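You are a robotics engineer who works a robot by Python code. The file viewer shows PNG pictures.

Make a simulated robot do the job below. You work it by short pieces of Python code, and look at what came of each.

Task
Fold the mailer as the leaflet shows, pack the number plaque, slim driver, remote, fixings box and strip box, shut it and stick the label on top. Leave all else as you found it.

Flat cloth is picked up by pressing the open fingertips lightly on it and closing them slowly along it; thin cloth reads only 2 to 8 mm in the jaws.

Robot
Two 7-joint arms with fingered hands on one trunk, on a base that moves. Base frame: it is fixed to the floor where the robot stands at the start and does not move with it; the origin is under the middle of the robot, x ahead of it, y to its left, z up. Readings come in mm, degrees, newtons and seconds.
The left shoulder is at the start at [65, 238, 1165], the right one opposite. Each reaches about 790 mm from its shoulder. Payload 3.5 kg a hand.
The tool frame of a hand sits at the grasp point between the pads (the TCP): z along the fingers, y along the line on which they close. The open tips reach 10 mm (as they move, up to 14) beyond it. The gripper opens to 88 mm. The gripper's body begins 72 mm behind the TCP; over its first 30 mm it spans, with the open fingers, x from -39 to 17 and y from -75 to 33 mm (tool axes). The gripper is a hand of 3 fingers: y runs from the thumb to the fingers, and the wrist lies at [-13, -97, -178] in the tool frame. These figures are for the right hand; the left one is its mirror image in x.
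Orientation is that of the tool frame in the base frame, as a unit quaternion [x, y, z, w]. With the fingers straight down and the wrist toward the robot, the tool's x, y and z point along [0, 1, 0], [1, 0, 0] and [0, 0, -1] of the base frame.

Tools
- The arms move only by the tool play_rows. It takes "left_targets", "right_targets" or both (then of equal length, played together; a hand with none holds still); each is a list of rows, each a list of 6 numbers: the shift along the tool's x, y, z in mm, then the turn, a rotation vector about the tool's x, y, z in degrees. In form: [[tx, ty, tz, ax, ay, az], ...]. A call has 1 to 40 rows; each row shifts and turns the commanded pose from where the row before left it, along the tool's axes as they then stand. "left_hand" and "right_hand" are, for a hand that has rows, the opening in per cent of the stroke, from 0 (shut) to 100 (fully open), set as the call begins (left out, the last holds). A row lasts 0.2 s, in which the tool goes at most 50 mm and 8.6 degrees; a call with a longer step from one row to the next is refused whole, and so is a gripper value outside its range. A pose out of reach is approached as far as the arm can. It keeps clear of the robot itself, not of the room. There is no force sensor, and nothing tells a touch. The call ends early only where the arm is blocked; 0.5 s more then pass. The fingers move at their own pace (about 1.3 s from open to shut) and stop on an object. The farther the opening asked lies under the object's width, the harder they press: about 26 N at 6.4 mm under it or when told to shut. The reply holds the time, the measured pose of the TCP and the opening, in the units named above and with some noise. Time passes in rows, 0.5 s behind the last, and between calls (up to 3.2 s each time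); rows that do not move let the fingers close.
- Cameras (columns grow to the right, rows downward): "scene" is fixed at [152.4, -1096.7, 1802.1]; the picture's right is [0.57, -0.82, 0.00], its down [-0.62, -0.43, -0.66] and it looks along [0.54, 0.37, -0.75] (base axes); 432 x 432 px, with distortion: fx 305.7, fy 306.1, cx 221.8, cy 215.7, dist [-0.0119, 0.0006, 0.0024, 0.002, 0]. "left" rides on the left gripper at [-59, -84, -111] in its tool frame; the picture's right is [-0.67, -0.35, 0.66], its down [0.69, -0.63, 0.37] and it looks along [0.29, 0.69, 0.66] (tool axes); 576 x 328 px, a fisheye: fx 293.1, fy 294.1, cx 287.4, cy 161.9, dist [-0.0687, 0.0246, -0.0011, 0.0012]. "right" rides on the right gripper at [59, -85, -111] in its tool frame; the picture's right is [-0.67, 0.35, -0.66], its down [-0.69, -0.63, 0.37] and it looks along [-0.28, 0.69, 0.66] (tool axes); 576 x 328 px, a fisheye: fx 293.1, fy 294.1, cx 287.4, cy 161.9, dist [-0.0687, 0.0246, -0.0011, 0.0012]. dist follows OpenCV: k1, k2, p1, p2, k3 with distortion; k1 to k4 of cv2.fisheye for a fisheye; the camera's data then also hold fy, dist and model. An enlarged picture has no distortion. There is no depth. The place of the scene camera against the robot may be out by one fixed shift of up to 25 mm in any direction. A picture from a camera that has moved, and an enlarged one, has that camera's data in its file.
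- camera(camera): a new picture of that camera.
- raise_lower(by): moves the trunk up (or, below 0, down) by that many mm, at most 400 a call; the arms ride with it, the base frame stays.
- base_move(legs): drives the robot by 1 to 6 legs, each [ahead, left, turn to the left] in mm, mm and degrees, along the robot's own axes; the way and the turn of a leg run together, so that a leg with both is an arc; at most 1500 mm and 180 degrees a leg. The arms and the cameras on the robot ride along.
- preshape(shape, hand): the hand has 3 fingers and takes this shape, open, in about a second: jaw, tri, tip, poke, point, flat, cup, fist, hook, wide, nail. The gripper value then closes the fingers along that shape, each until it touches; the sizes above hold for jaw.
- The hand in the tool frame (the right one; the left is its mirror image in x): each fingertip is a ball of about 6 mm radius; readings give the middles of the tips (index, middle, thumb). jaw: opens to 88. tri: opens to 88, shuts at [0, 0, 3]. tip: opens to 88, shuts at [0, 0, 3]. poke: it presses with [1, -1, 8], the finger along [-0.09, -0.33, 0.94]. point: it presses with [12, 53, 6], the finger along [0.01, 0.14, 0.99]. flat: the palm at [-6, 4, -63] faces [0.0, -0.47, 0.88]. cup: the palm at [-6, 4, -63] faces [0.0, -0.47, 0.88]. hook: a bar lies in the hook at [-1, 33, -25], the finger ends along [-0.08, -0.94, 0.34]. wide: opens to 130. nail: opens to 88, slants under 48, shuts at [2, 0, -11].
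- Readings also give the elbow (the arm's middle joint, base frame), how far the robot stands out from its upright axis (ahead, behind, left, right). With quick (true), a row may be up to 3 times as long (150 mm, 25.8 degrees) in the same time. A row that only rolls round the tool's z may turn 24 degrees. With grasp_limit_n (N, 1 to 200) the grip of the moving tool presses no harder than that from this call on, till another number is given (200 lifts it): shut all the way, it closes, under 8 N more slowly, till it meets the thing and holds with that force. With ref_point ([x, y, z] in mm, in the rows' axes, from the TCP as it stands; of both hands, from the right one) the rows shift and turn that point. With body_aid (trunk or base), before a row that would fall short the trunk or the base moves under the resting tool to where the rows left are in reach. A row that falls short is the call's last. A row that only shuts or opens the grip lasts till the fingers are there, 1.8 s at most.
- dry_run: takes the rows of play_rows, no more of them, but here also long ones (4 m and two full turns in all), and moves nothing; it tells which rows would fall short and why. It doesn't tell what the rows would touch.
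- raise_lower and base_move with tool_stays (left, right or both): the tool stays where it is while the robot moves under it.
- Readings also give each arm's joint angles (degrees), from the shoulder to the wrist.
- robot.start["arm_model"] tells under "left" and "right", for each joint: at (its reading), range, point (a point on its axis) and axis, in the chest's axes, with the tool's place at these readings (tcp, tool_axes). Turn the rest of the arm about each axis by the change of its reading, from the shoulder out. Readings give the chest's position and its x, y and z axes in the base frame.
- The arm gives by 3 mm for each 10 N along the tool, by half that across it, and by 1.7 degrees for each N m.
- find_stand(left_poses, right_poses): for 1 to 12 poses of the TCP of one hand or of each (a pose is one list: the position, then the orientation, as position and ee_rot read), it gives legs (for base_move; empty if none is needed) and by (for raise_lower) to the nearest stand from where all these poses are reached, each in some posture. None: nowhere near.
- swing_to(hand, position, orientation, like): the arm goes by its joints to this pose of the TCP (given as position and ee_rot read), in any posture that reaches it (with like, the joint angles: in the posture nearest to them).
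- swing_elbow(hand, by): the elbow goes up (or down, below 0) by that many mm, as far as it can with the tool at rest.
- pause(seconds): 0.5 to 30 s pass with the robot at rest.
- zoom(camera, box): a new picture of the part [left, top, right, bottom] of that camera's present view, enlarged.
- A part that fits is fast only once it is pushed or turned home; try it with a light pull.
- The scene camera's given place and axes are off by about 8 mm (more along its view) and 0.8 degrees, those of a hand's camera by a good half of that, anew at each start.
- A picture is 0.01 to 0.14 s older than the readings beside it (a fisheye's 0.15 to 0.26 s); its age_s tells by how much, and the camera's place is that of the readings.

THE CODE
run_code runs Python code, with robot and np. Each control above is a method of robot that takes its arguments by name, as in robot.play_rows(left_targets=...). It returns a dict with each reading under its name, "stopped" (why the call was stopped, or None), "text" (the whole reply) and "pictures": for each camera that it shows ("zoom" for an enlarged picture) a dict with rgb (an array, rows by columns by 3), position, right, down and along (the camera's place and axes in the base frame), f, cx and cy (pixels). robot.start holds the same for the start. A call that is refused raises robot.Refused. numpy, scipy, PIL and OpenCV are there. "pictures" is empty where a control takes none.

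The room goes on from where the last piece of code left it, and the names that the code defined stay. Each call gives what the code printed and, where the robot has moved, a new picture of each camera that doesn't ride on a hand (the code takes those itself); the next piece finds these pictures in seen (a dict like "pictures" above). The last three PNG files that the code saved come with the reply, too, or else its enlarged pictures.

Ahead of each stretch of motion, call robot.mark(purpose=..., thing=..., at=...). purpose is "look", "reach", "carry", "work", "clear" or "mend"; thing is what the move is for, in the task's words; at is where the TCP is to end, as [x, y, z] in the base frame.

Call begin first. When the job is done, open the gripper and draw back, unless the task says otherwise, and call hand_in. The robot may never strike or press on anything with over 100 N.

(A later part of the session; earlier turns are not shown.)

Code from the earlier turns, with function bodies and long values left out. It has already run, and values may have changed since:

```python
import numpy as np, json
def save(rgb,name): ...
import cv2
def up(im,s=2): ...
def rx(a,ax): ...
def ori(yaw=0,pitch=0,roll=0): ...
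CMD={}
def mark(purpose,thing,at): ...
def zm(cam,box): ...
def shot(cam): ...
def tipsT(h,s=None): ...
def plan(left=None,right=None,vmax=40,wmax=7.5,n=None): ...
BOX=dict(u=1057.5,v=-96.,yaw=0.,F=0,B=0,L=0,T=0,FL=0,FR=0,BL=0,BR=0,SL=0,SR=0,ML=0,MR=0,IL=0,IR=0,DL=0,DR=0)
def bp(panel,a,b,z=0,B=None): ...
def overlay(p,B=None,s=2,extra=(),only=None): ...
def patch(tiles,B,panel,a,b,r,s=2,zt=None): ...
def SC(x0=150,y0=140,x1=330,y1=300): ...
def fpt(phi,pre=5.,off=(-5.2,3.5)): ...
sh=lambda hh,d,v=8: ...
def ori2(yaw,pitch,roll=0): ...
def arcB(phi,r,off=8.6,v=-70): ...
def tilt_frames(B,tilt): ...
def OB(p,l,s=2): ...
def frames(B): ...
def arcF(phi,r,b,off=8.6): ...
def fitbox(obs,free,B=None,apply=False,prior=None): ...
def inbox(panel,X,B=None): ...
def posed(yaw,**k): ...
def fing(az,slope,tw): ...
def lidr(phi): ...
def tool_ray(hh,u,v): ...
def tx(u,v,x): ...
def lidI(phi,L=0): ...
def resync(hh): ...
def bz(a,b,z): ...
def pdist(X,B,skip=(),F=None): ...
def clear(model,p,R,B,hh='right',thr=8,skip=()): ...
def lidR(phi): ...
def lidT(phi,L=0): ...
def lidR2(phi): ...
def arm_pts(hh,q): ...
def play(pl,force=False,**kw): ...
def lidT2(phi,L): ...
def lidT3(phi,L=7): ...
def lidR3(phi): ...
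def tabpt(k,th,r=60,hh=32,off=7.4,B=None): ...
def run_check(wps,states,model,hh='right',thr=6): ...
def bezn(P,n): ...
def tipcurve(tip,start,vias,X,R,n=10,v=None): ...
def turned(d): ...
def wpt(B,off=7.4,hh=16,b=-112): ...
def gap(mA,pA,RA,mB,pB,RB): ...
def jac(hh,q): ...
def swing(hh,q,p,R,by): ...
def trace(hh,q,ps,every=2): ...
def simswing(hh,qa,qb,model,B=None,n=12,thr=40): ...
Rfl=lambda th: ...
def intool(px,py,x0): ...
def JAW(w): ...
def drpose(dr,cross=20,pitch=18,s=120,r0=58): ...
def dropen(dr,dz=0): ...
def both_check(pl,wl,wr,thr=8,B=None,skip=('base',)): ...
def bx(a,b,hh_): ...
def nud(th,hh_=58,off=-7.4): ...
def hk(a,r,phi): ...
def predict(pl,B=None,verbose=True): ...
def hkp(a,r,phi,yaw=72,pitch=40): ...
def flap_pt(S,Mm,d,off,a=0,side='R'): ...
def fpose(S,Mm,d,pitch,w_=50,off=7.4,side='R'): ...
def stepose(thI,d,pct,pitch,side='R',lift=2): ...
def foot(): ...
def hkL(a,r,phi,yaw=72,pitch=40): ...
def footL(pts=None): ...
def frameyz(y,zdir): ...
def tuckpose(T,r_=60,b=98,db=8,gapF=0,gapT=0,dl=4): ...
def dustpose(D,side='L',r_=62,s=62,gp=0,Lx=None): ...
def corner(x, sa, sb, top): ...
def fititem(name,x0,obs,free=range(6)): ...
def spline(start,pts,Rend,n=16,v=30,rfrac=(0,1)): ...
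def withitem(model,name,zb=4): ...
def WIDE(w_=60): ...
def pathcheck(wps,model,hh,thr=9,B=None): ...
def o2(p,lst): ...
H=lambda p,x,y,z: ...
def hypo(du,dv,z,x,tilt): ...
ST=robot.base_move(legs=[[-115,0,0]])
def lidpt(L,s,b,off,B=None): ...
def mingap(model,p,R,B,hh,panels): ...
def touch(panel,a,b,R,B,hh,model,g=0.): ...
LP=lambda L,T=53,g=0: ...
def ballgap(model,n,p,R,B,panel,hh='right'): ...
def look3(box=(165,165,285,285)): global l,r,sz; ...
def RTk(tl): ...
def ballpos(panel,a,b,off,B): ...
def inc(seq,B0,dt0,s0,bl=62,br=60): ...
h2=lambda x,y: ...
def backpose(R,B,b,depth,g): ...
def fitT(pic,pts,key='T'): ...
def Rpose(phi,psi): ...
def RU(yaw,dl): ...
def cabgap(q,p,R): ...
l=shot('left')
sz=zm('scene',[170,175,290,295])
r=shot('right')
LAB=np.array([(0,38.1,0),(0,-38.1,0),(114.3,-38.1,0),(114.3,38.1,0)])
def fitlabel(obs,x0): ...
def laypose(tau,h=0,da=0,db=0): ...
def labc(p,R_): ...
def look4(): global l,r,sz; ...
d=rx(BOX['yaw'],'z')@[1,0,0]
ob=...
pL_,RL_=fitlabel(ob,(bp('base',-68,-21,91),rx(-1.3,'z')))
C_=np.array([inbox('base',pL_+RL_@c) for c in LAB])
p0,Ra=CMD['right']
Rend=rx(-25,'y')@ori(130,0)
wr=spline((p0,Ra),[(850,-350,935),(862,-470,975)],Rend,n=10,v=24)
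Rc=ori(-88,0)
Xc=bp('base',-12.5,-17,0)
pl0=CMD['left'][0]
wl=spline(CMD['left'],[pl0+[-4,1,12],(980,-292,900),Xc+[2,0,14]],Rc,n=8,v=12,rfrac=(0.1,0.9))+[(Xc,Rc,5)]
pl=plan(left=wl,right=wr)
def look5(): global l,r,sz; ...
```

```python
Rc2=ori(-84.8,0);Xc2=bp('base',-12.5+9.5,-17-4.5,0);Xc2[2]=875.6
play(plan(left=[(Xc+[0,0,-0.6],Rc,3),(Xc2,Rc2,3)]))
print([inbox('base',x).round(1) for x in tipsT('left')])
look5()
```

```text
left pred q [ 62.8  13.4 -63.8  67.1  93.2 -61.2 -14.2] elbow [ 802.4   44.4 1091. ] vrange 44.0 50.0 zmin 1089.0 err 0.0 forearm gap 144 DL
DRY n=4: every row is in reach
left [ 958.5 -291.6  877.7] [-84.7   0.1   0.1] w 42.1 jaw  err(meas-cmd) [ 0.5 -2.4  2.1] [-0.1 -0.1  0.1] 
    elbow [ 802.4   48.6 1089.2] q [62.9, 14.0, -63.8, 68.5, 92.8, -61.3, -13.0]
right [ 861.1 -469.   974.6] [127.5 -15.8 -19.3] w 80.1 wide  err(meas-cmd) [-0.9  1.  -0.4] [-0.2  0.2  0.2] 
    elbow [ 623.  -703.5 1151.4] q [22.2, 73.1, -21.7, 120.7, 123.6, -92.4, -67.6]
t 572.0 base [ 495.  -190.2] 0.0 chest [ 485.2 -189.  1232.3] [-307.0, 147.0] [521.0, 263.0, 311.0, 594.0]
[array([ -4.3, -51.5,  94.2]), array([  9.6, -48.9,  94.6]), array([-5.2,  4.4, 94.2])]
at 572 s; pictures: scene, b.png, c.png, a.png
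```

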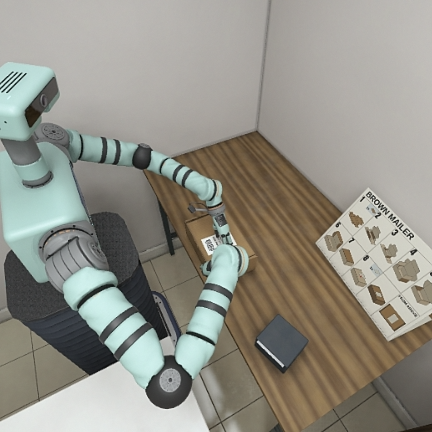

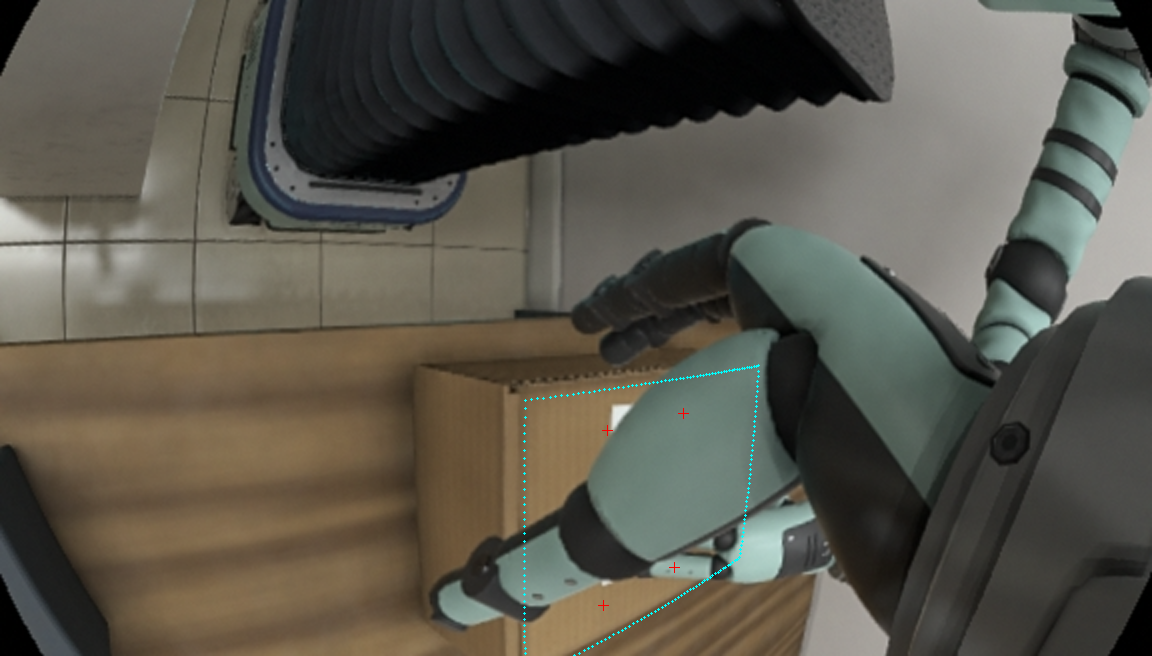

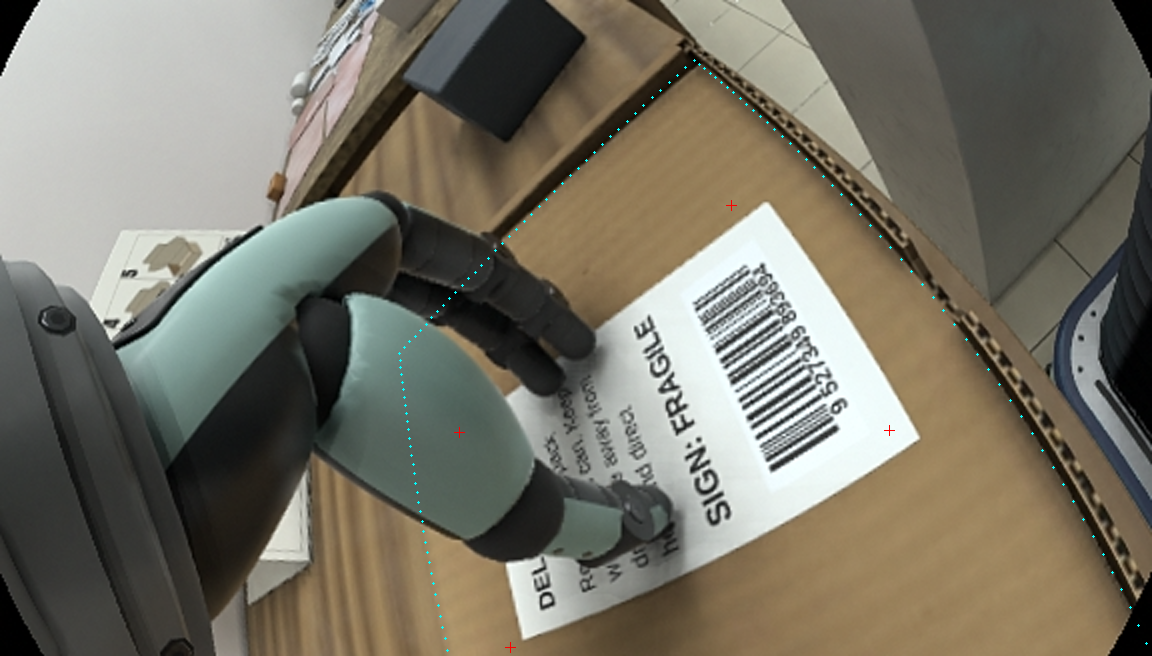

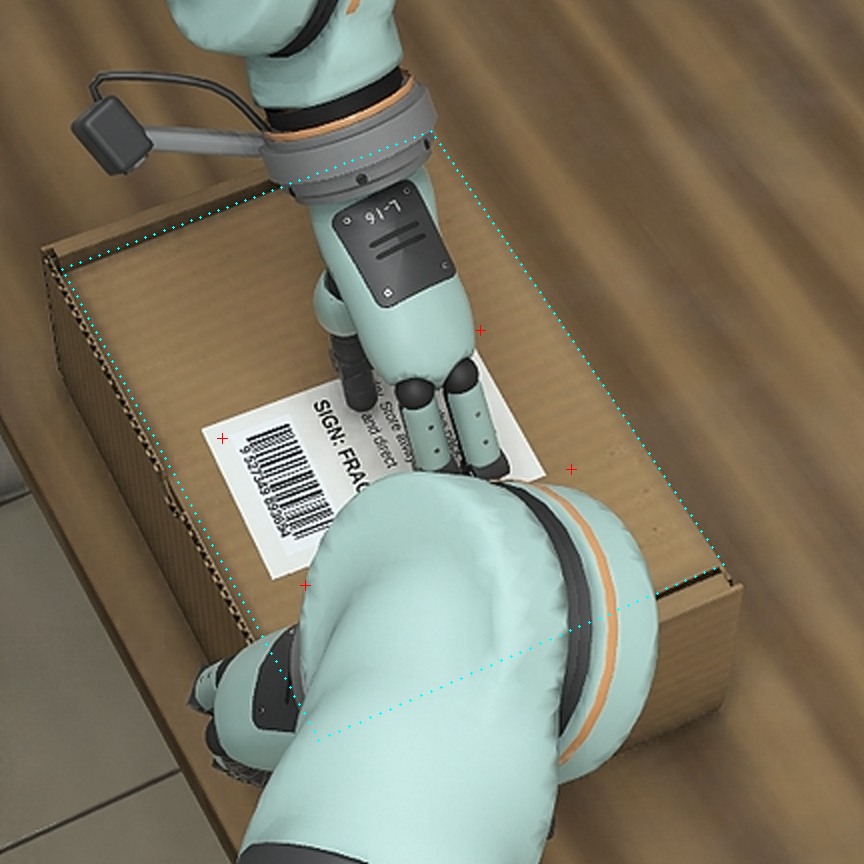

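```python
X1=bp('base',-3,-17,0);X1[2]=875.4
X2=X1+[0,0,-2.3];X3=bp('base',-3+9,-17-4,0);X3[2]=873.3
play(plan(left=[(X1,Rc2,5),(X2,Rc2,2.5),(X3,ori(-81.8,0),3)]))
print([inbox('base',x).round(1) for x in tipsT('left')])
look5()
```

```text
left pred q [ 63.   12.7 -63.7  65.2  91.6 -59.8 -12.5] elbow [ 802.2   41.4 1091.7] vrange 41.0 48.0 zmin 1090.0 err 0.0 forearm gap 142 DL
DRY n=6: every row is in reach
left [ 966.  -290.4  877.4] [-82.    0.5  -0.4] w 42.3 jaw  err(meas-cmd) [-1.  -1.4  4.1] [-0.6  0.3 -0.2] 
    elbow [ 803.2   42.8 1089.9] q [63.0, 13.6, -63.3, 66.9, 91.9, -60.1, -12.0]
right [ 860.6 -468.9  974.9] [127.5 -15.8 -19.5] w 80.1 wide  err(meas-cmd) [-1.4  1.1 -0.1] [-0.1  0.1  0.2] 
    elbow [ 621.5 -702.2 1149.3] q [22.3, 73.0, -21.8, 120.5, 123.7, -92.5, -67.7]
t 573.7 base [ 495.  -190.2] 0.0 chest [ 483.8 -189.5 1232.6] [-307.0, 147.0] [525.0, 263.0, 310.0, 593.0]
[array([  4.4, -50.2,  94.2]), array([ 18.2, -46.9,  94.4]), array([ 0.5,  5.4, 94.1])]
at 574 s; pictures: scene, b.png, c.png, a.png
```

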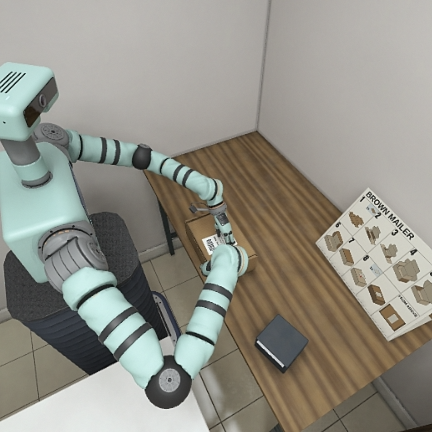

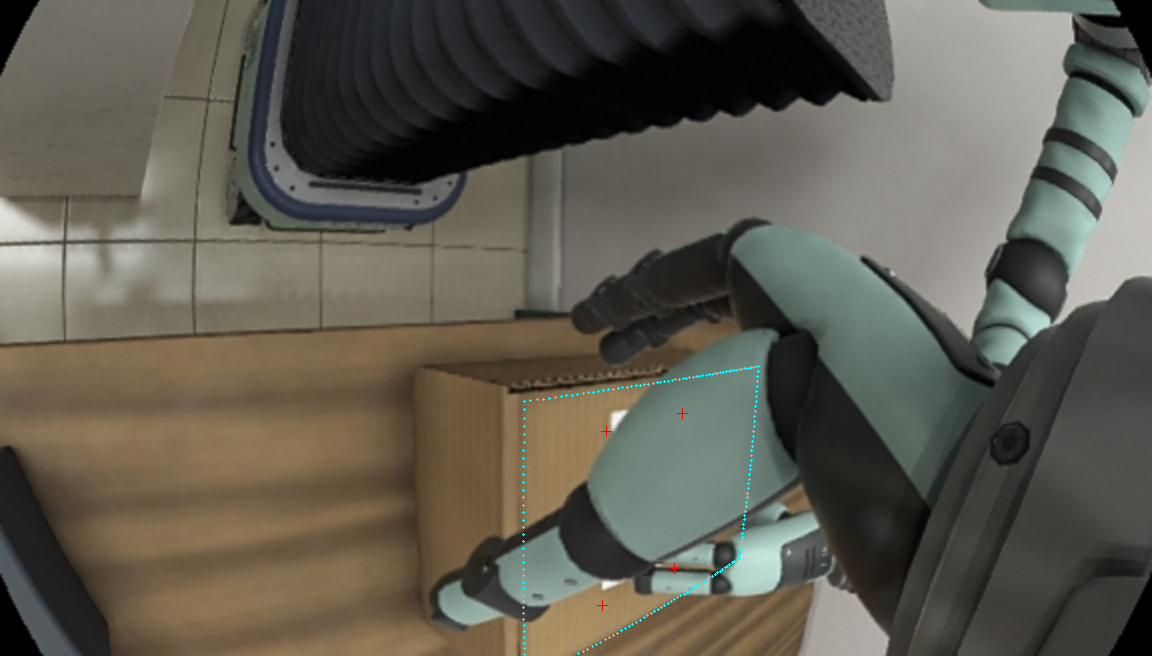

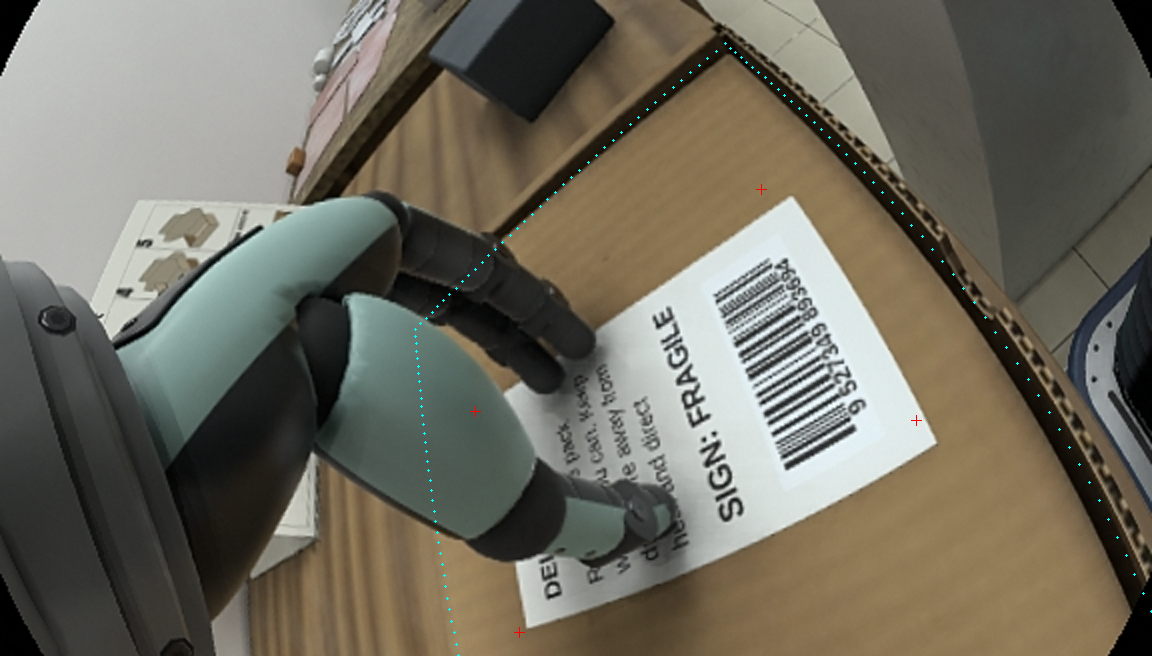

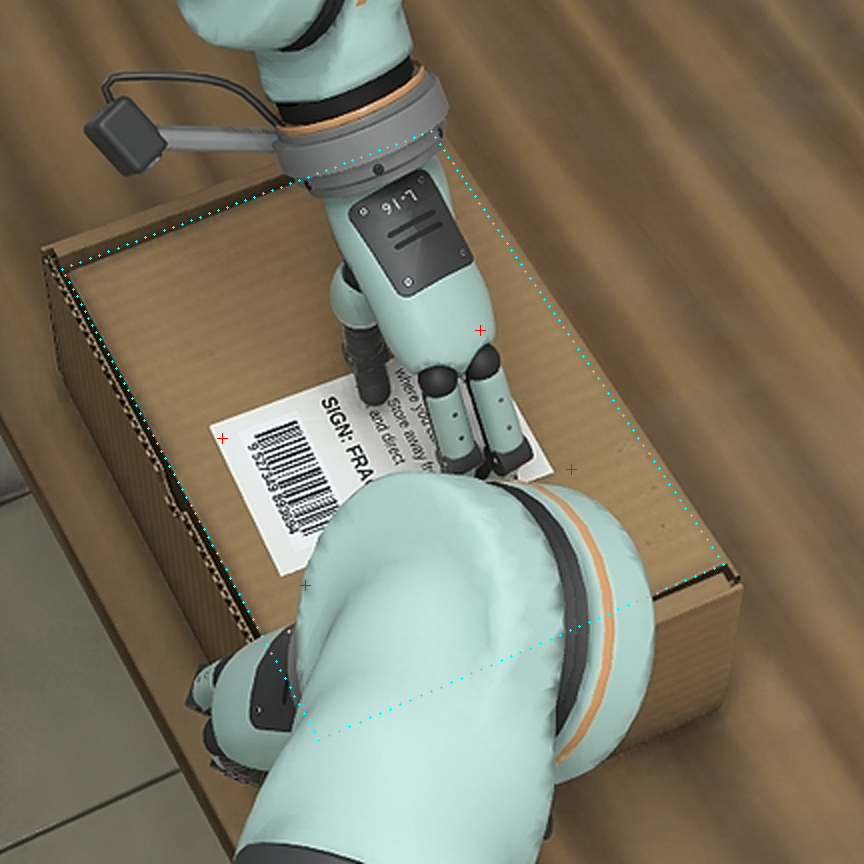

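```python
def P_(a,b,z): X=bp('base',a,b,0);X[2]=z;return X
R1=ori(-86,0);R2=ori(-92,0)
w=[(P_(3,-20,871.5),R1,2.5),(P_(2,-20,871.5),R1,2.5,2),(P_(6,-20,884),R1,8),(P_(22,-19,886),R2,12),(P_(25,-19,881),R2,6),(P_(25,-19,873.2),R2,4),(P_(25,-19,873.2),R2,4,2),
   (P_(22,-19,886),R2,8),(P_(-42,-13,885),R2,22),(P_(-51,-12,878),R2,7),(P_(-51,-12,870),R2,4),(P_(-55,-12,870),R2,2),(P_(-55,-12,870),R2,2,1)]
mark('work','label',w[-1][0])
play(plan(left=w))
print([inbox('base',x).round(1) for x in tipsT('left')])
look5()
```

```text
left pred q [ 59.1  17.8 -66.2  79.1  92.4 -62.7 -13.6] elbow [ 792.5   72.1 1079.6] vrange 10.0 72.0 zmin 1080.0 err 0.001 forearm gap 138 L
DRY n=23: every row is in reach
left [ 908.3 -280.9  875.7] [-91.8   0.2   0.1] w 42.3 jaw  err(meas-cmd) [ 2.  -2.3  5.7] [-0.2 -0.1  0.2] 
    elbow [ 795.1   76.6 1080.1] q [58.8, 18.3, -65.0, 81.2, 91.6, -63.9, -11.7]
right [ 861.  -469.1  974.6] [127.5 -15.8 -19.3] w 80.1 wide  err(meas-cmd) [-1.   0.9 -0.4] [-0.2  0.2  0.2] 
    elbow [ 620.8 -706.2 1150. ] q [22.2, 73.1, -21.7, 120.7, 123.6, -92.4, -67.7]
t 578.8 base [ 495.  -190.2] 0.0 chest [ 484.2 -189.2 1231.8] [-307.0, 147.0] [482.0, 263.0, 325.0, 593.0]
[array([-58.2, -41.5,  92.3]), array([-44.1, -40.6,  92.6]), array([-51.3,  13. ,  93.3])]
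at 579 s; pictures: scene, b.png, c.png, a.png
```

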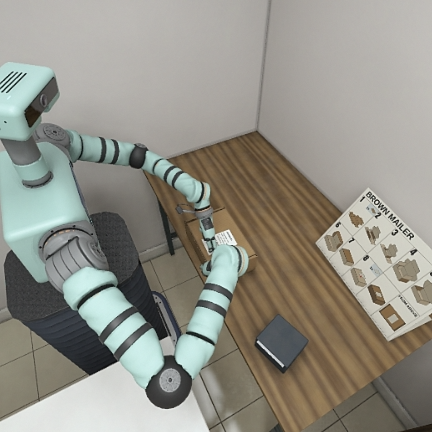

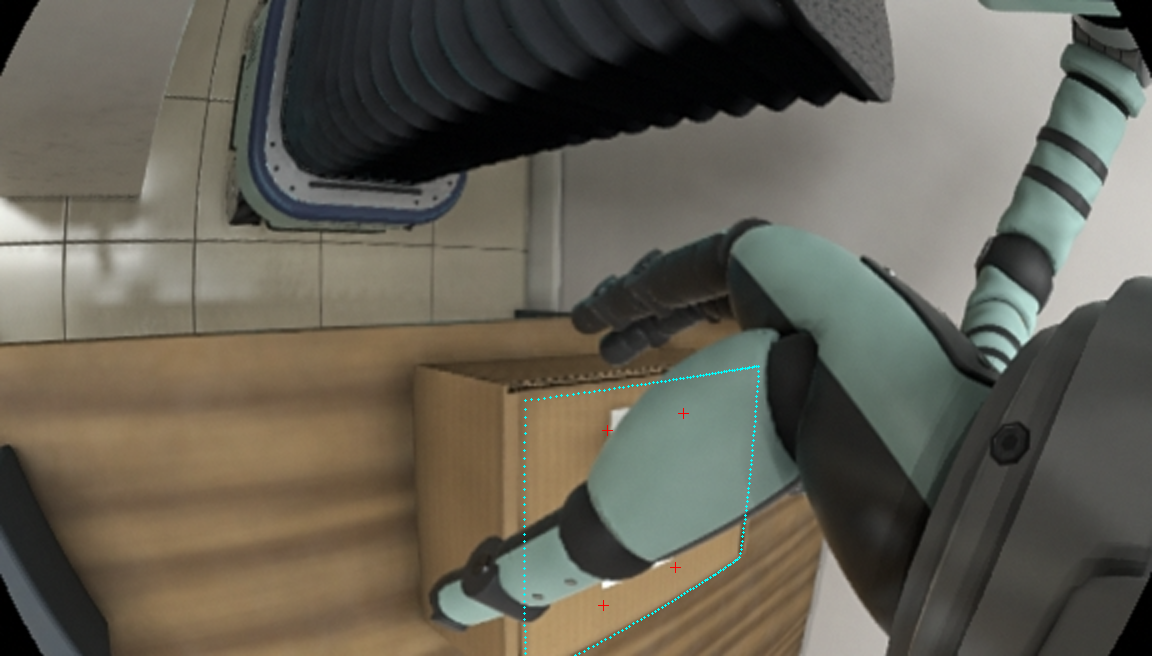

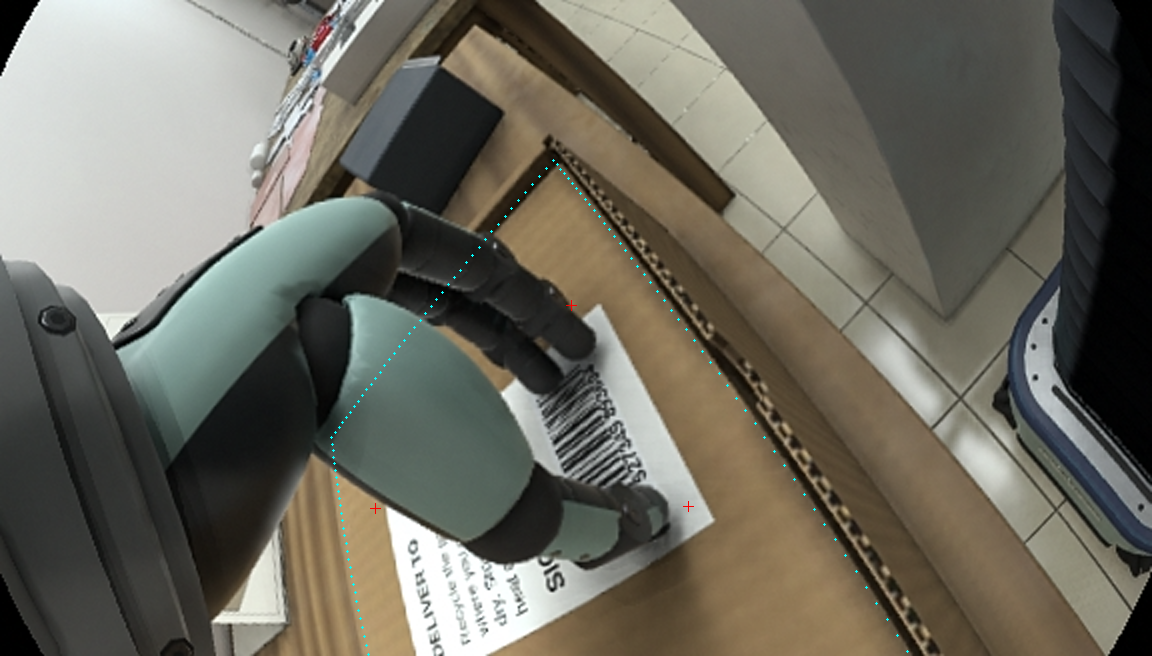

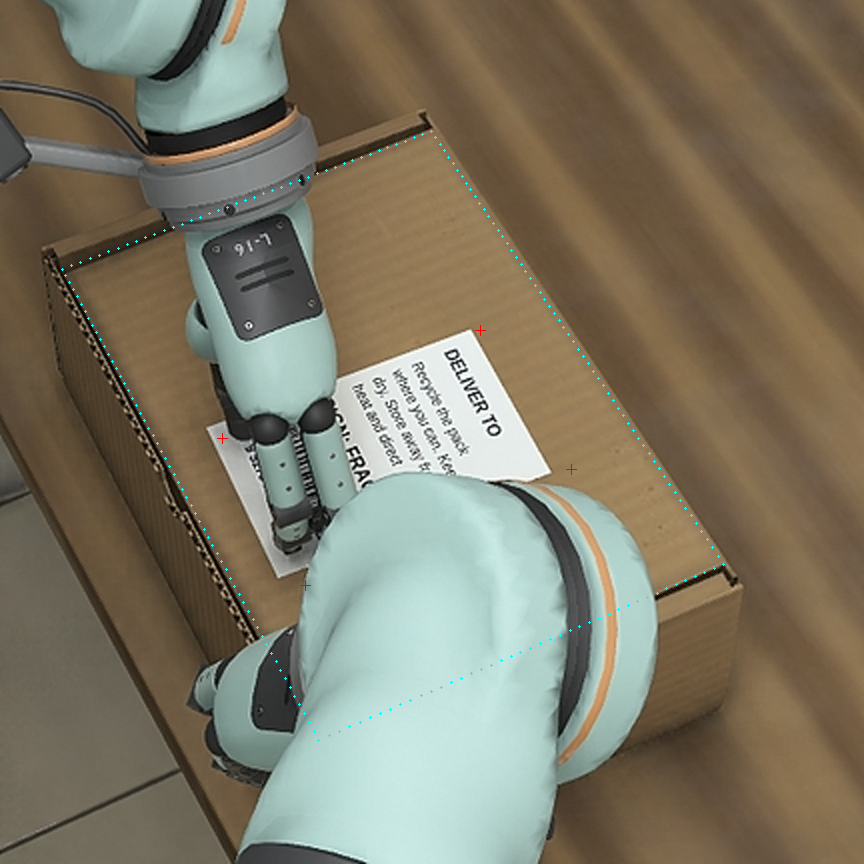

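```python
p0,Ra=CMD['left']
mark('clear','mailer',np.array([895,-90,985.]))
play(plan(left=[(p0+[0,0,20],Ra,10)]),quiet=True)
wl=spline(CMD['left'],[p0+[-2,20,70],(898,-170,975),(895,-95,987)],ori(-75,0),n=10,v=28)+[(np.array([895,-90,987.]),ori(-75,0),3)]
play(plan(left=wl),left_hand=100)
look5()
save(up(sz['rgb'],2),'a.png');save(up(l['rgb'],2),'c.png');save(up(shot('scene')['rgb'],2),'b.png')
```

```text
left pred q [ 60.3  18.8 -64.7  82.   93.1 -65.4 -10.4] elbow [ 796.9   75.7 1085.7] vrange 74.0 76.0 zmin 1081.0 err 0.001 forearm gap 146 DL
DRY n=2: every row is in reach
left pred q [ 54.7  57.1 -54.5 117.2  98.9 -67.2   8. ] elbow [ 741.9  257.3 1153.9] vrange 89.0 257.0 zmin 1098.0 err 0.001 forearm gap 179 SL
DRY n=10: every row is in reach
left [896.  -89.4 986.9] [-75.    0.2   0. ] w 87.2 jaw  err(meas-cmd) [ 1.   0.6 -0.1] [-0.2 -0.1  0. ] 
    elbow [ 741.2  258.4 1159.7] q [55.3, 58.0, -55.3, 118.0, 98.6, -66.2, 8.4]
right [ 861.4 -468.6  974.6] [127.5 -15.8 -19.3] w 80.1 wide  err(meas-cmd) [-0.6  1.4 -0.4] [-0.2  0.2  0.2] 
    elbow [ 620.8 -706.2 1150. ] q [22.1, 73.1, -21.7, 120.7, 123.7, -92.4, -67.7]
t 582.0 base [ 495.  -190.2] 0.0 chest [ 486.  -187.6 1231.8] [-307.0, 147.0] [440.0, 263.0, 512.0, 593.0]
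at 582 s; pictures: scene, a.png, c.png, b.png
```

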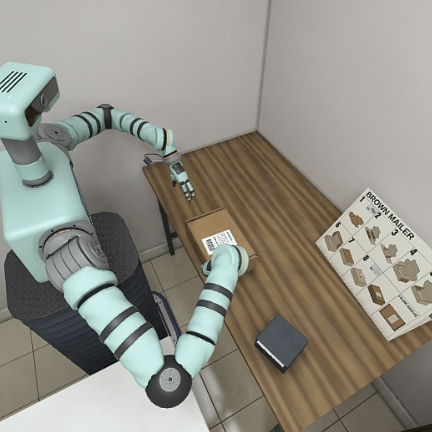

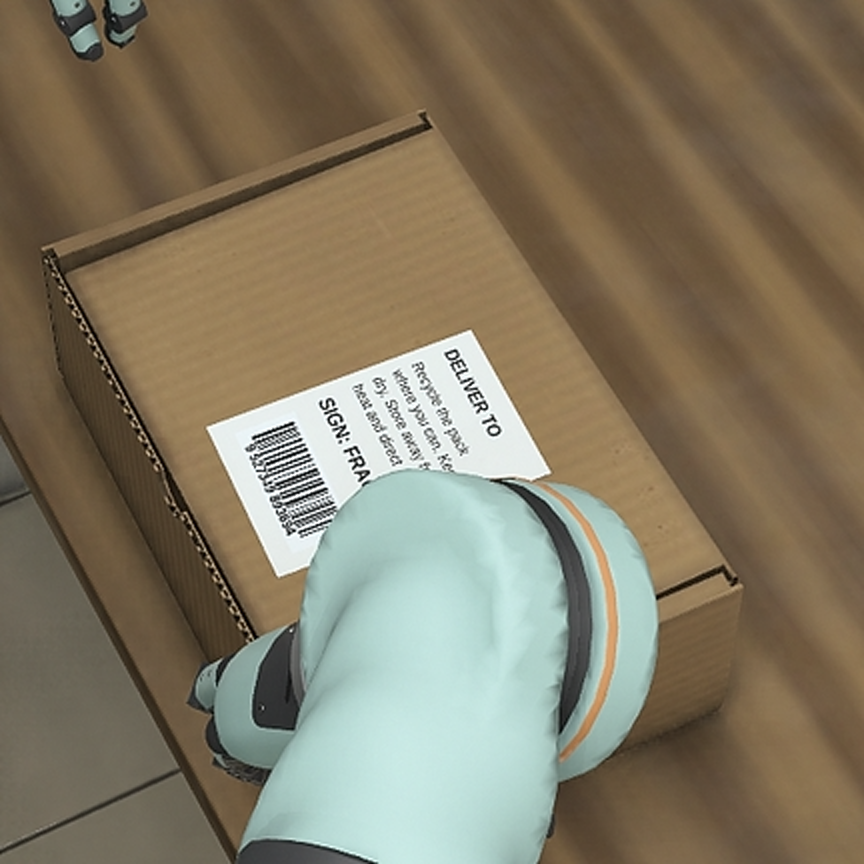

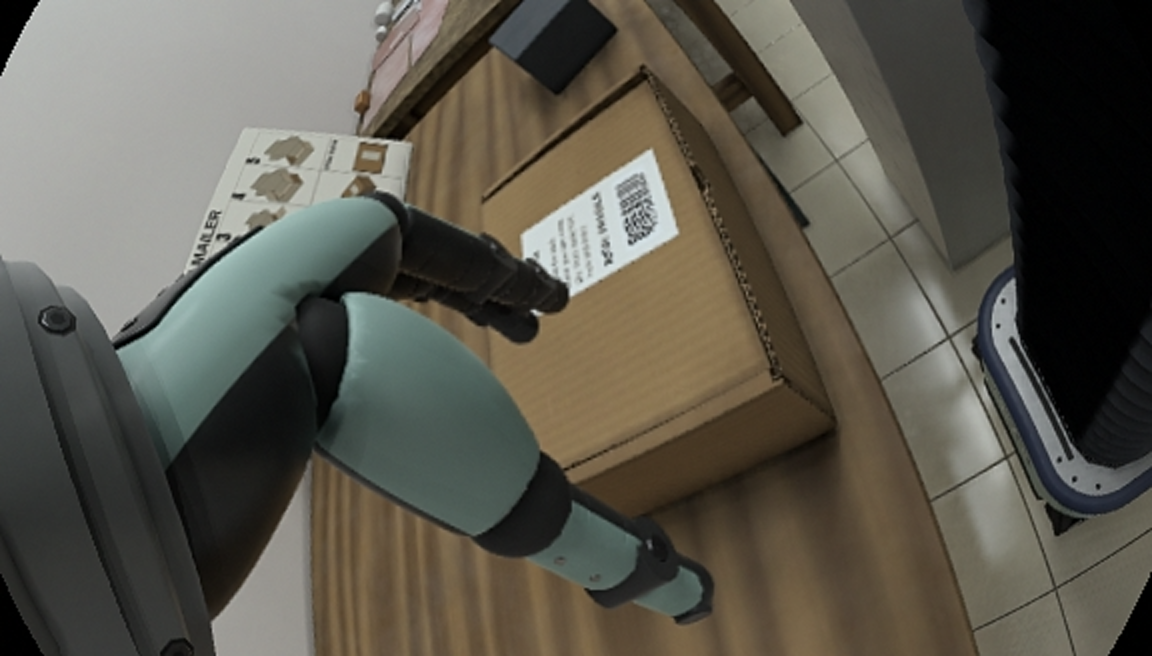

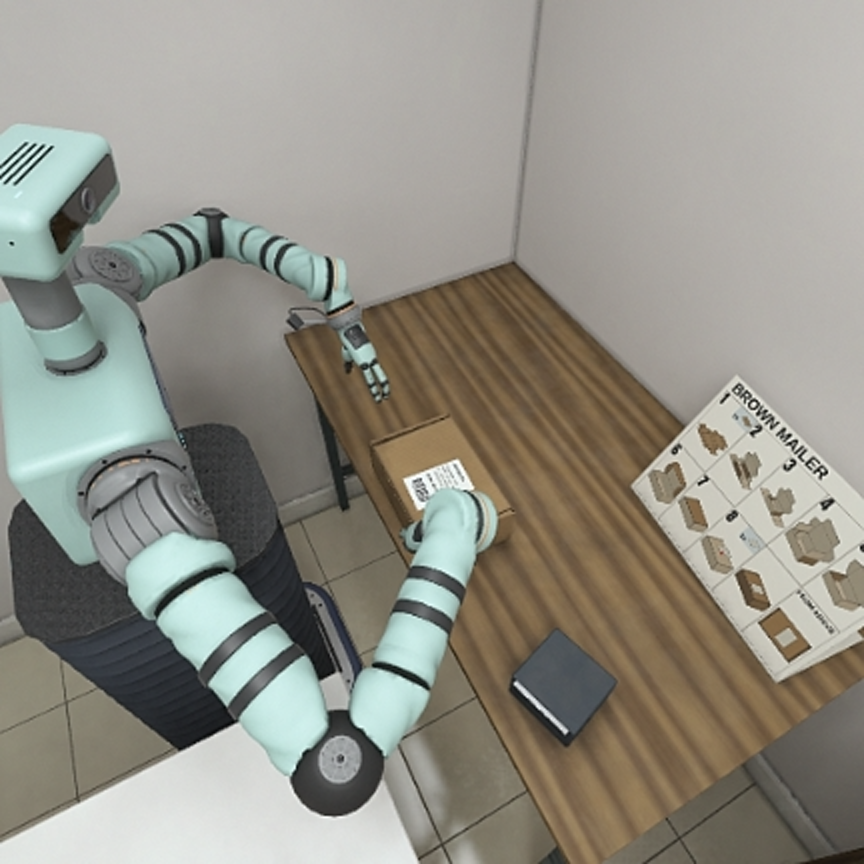

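```python
a0=sz['rgb'].astype(float)
robot.pause(seconds=4)
sz2=zm('scene',[180,195,270,285]);s=shot('scene')
g=lambda x:cv2.GaussianBlur(cv2.cvtColor(np.uint8(x),cv2.COLOR_RGB2GRAY),(0,0),1.5).astype(float)
print('box change',np.abs(g(a0)-g(sz2['rgb']))[40:230,20:280].max())
s0_=robot.start['pictures']['scene']['rgb']
save(np.hstack([up(s0_,2),up(s['rgb'],2)]),'a.png');save(up(sz2['rgb'],2),'b.png')
```

```text
box change 2.0
at 586 s; pictures: scene, a.png, b.png
```

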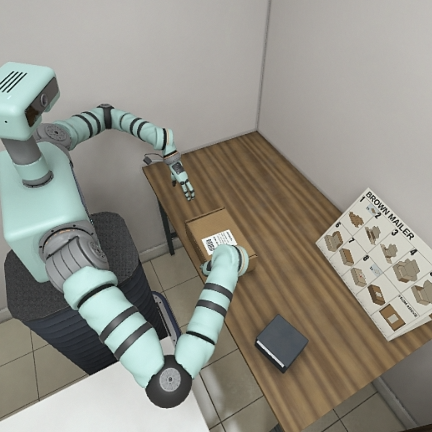

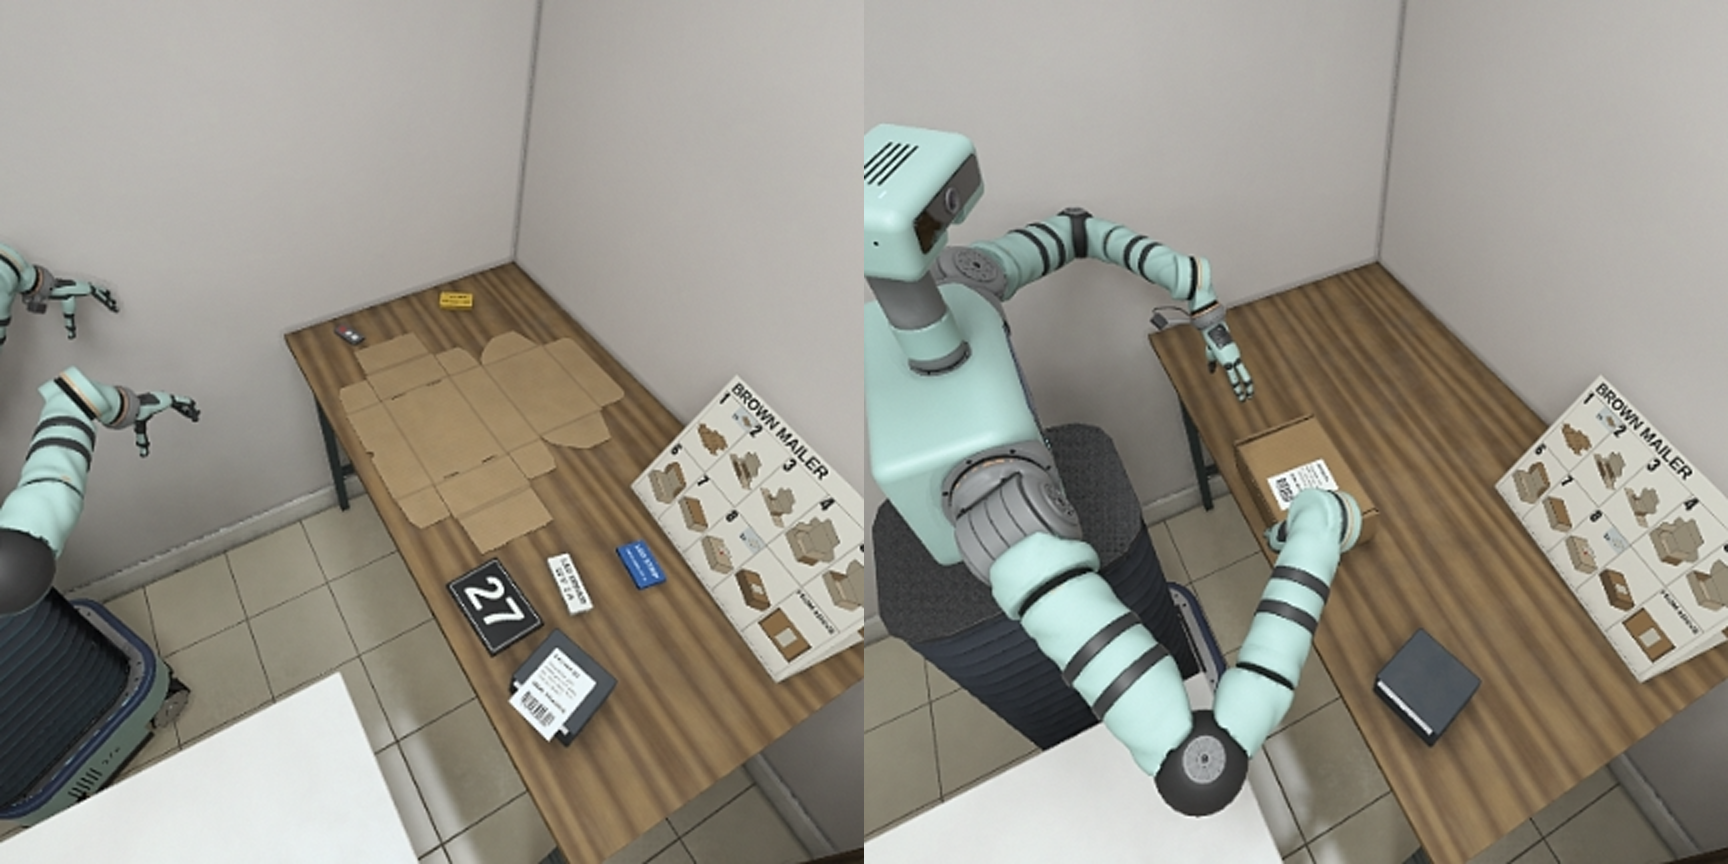

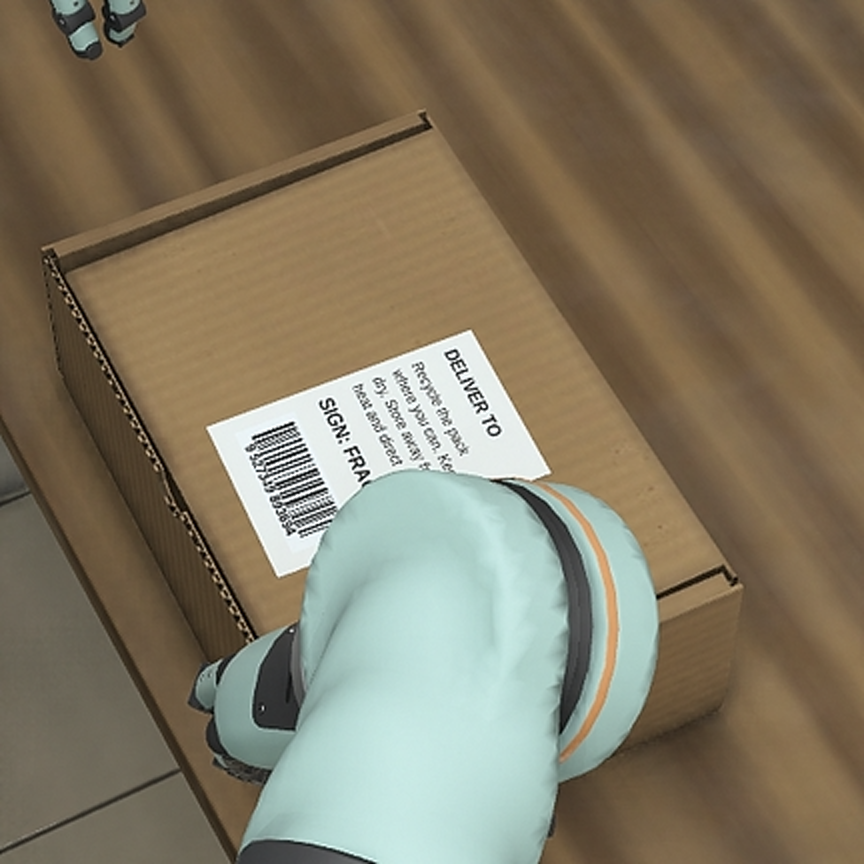

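Request:
hand_in()

```text
Handed in.
```

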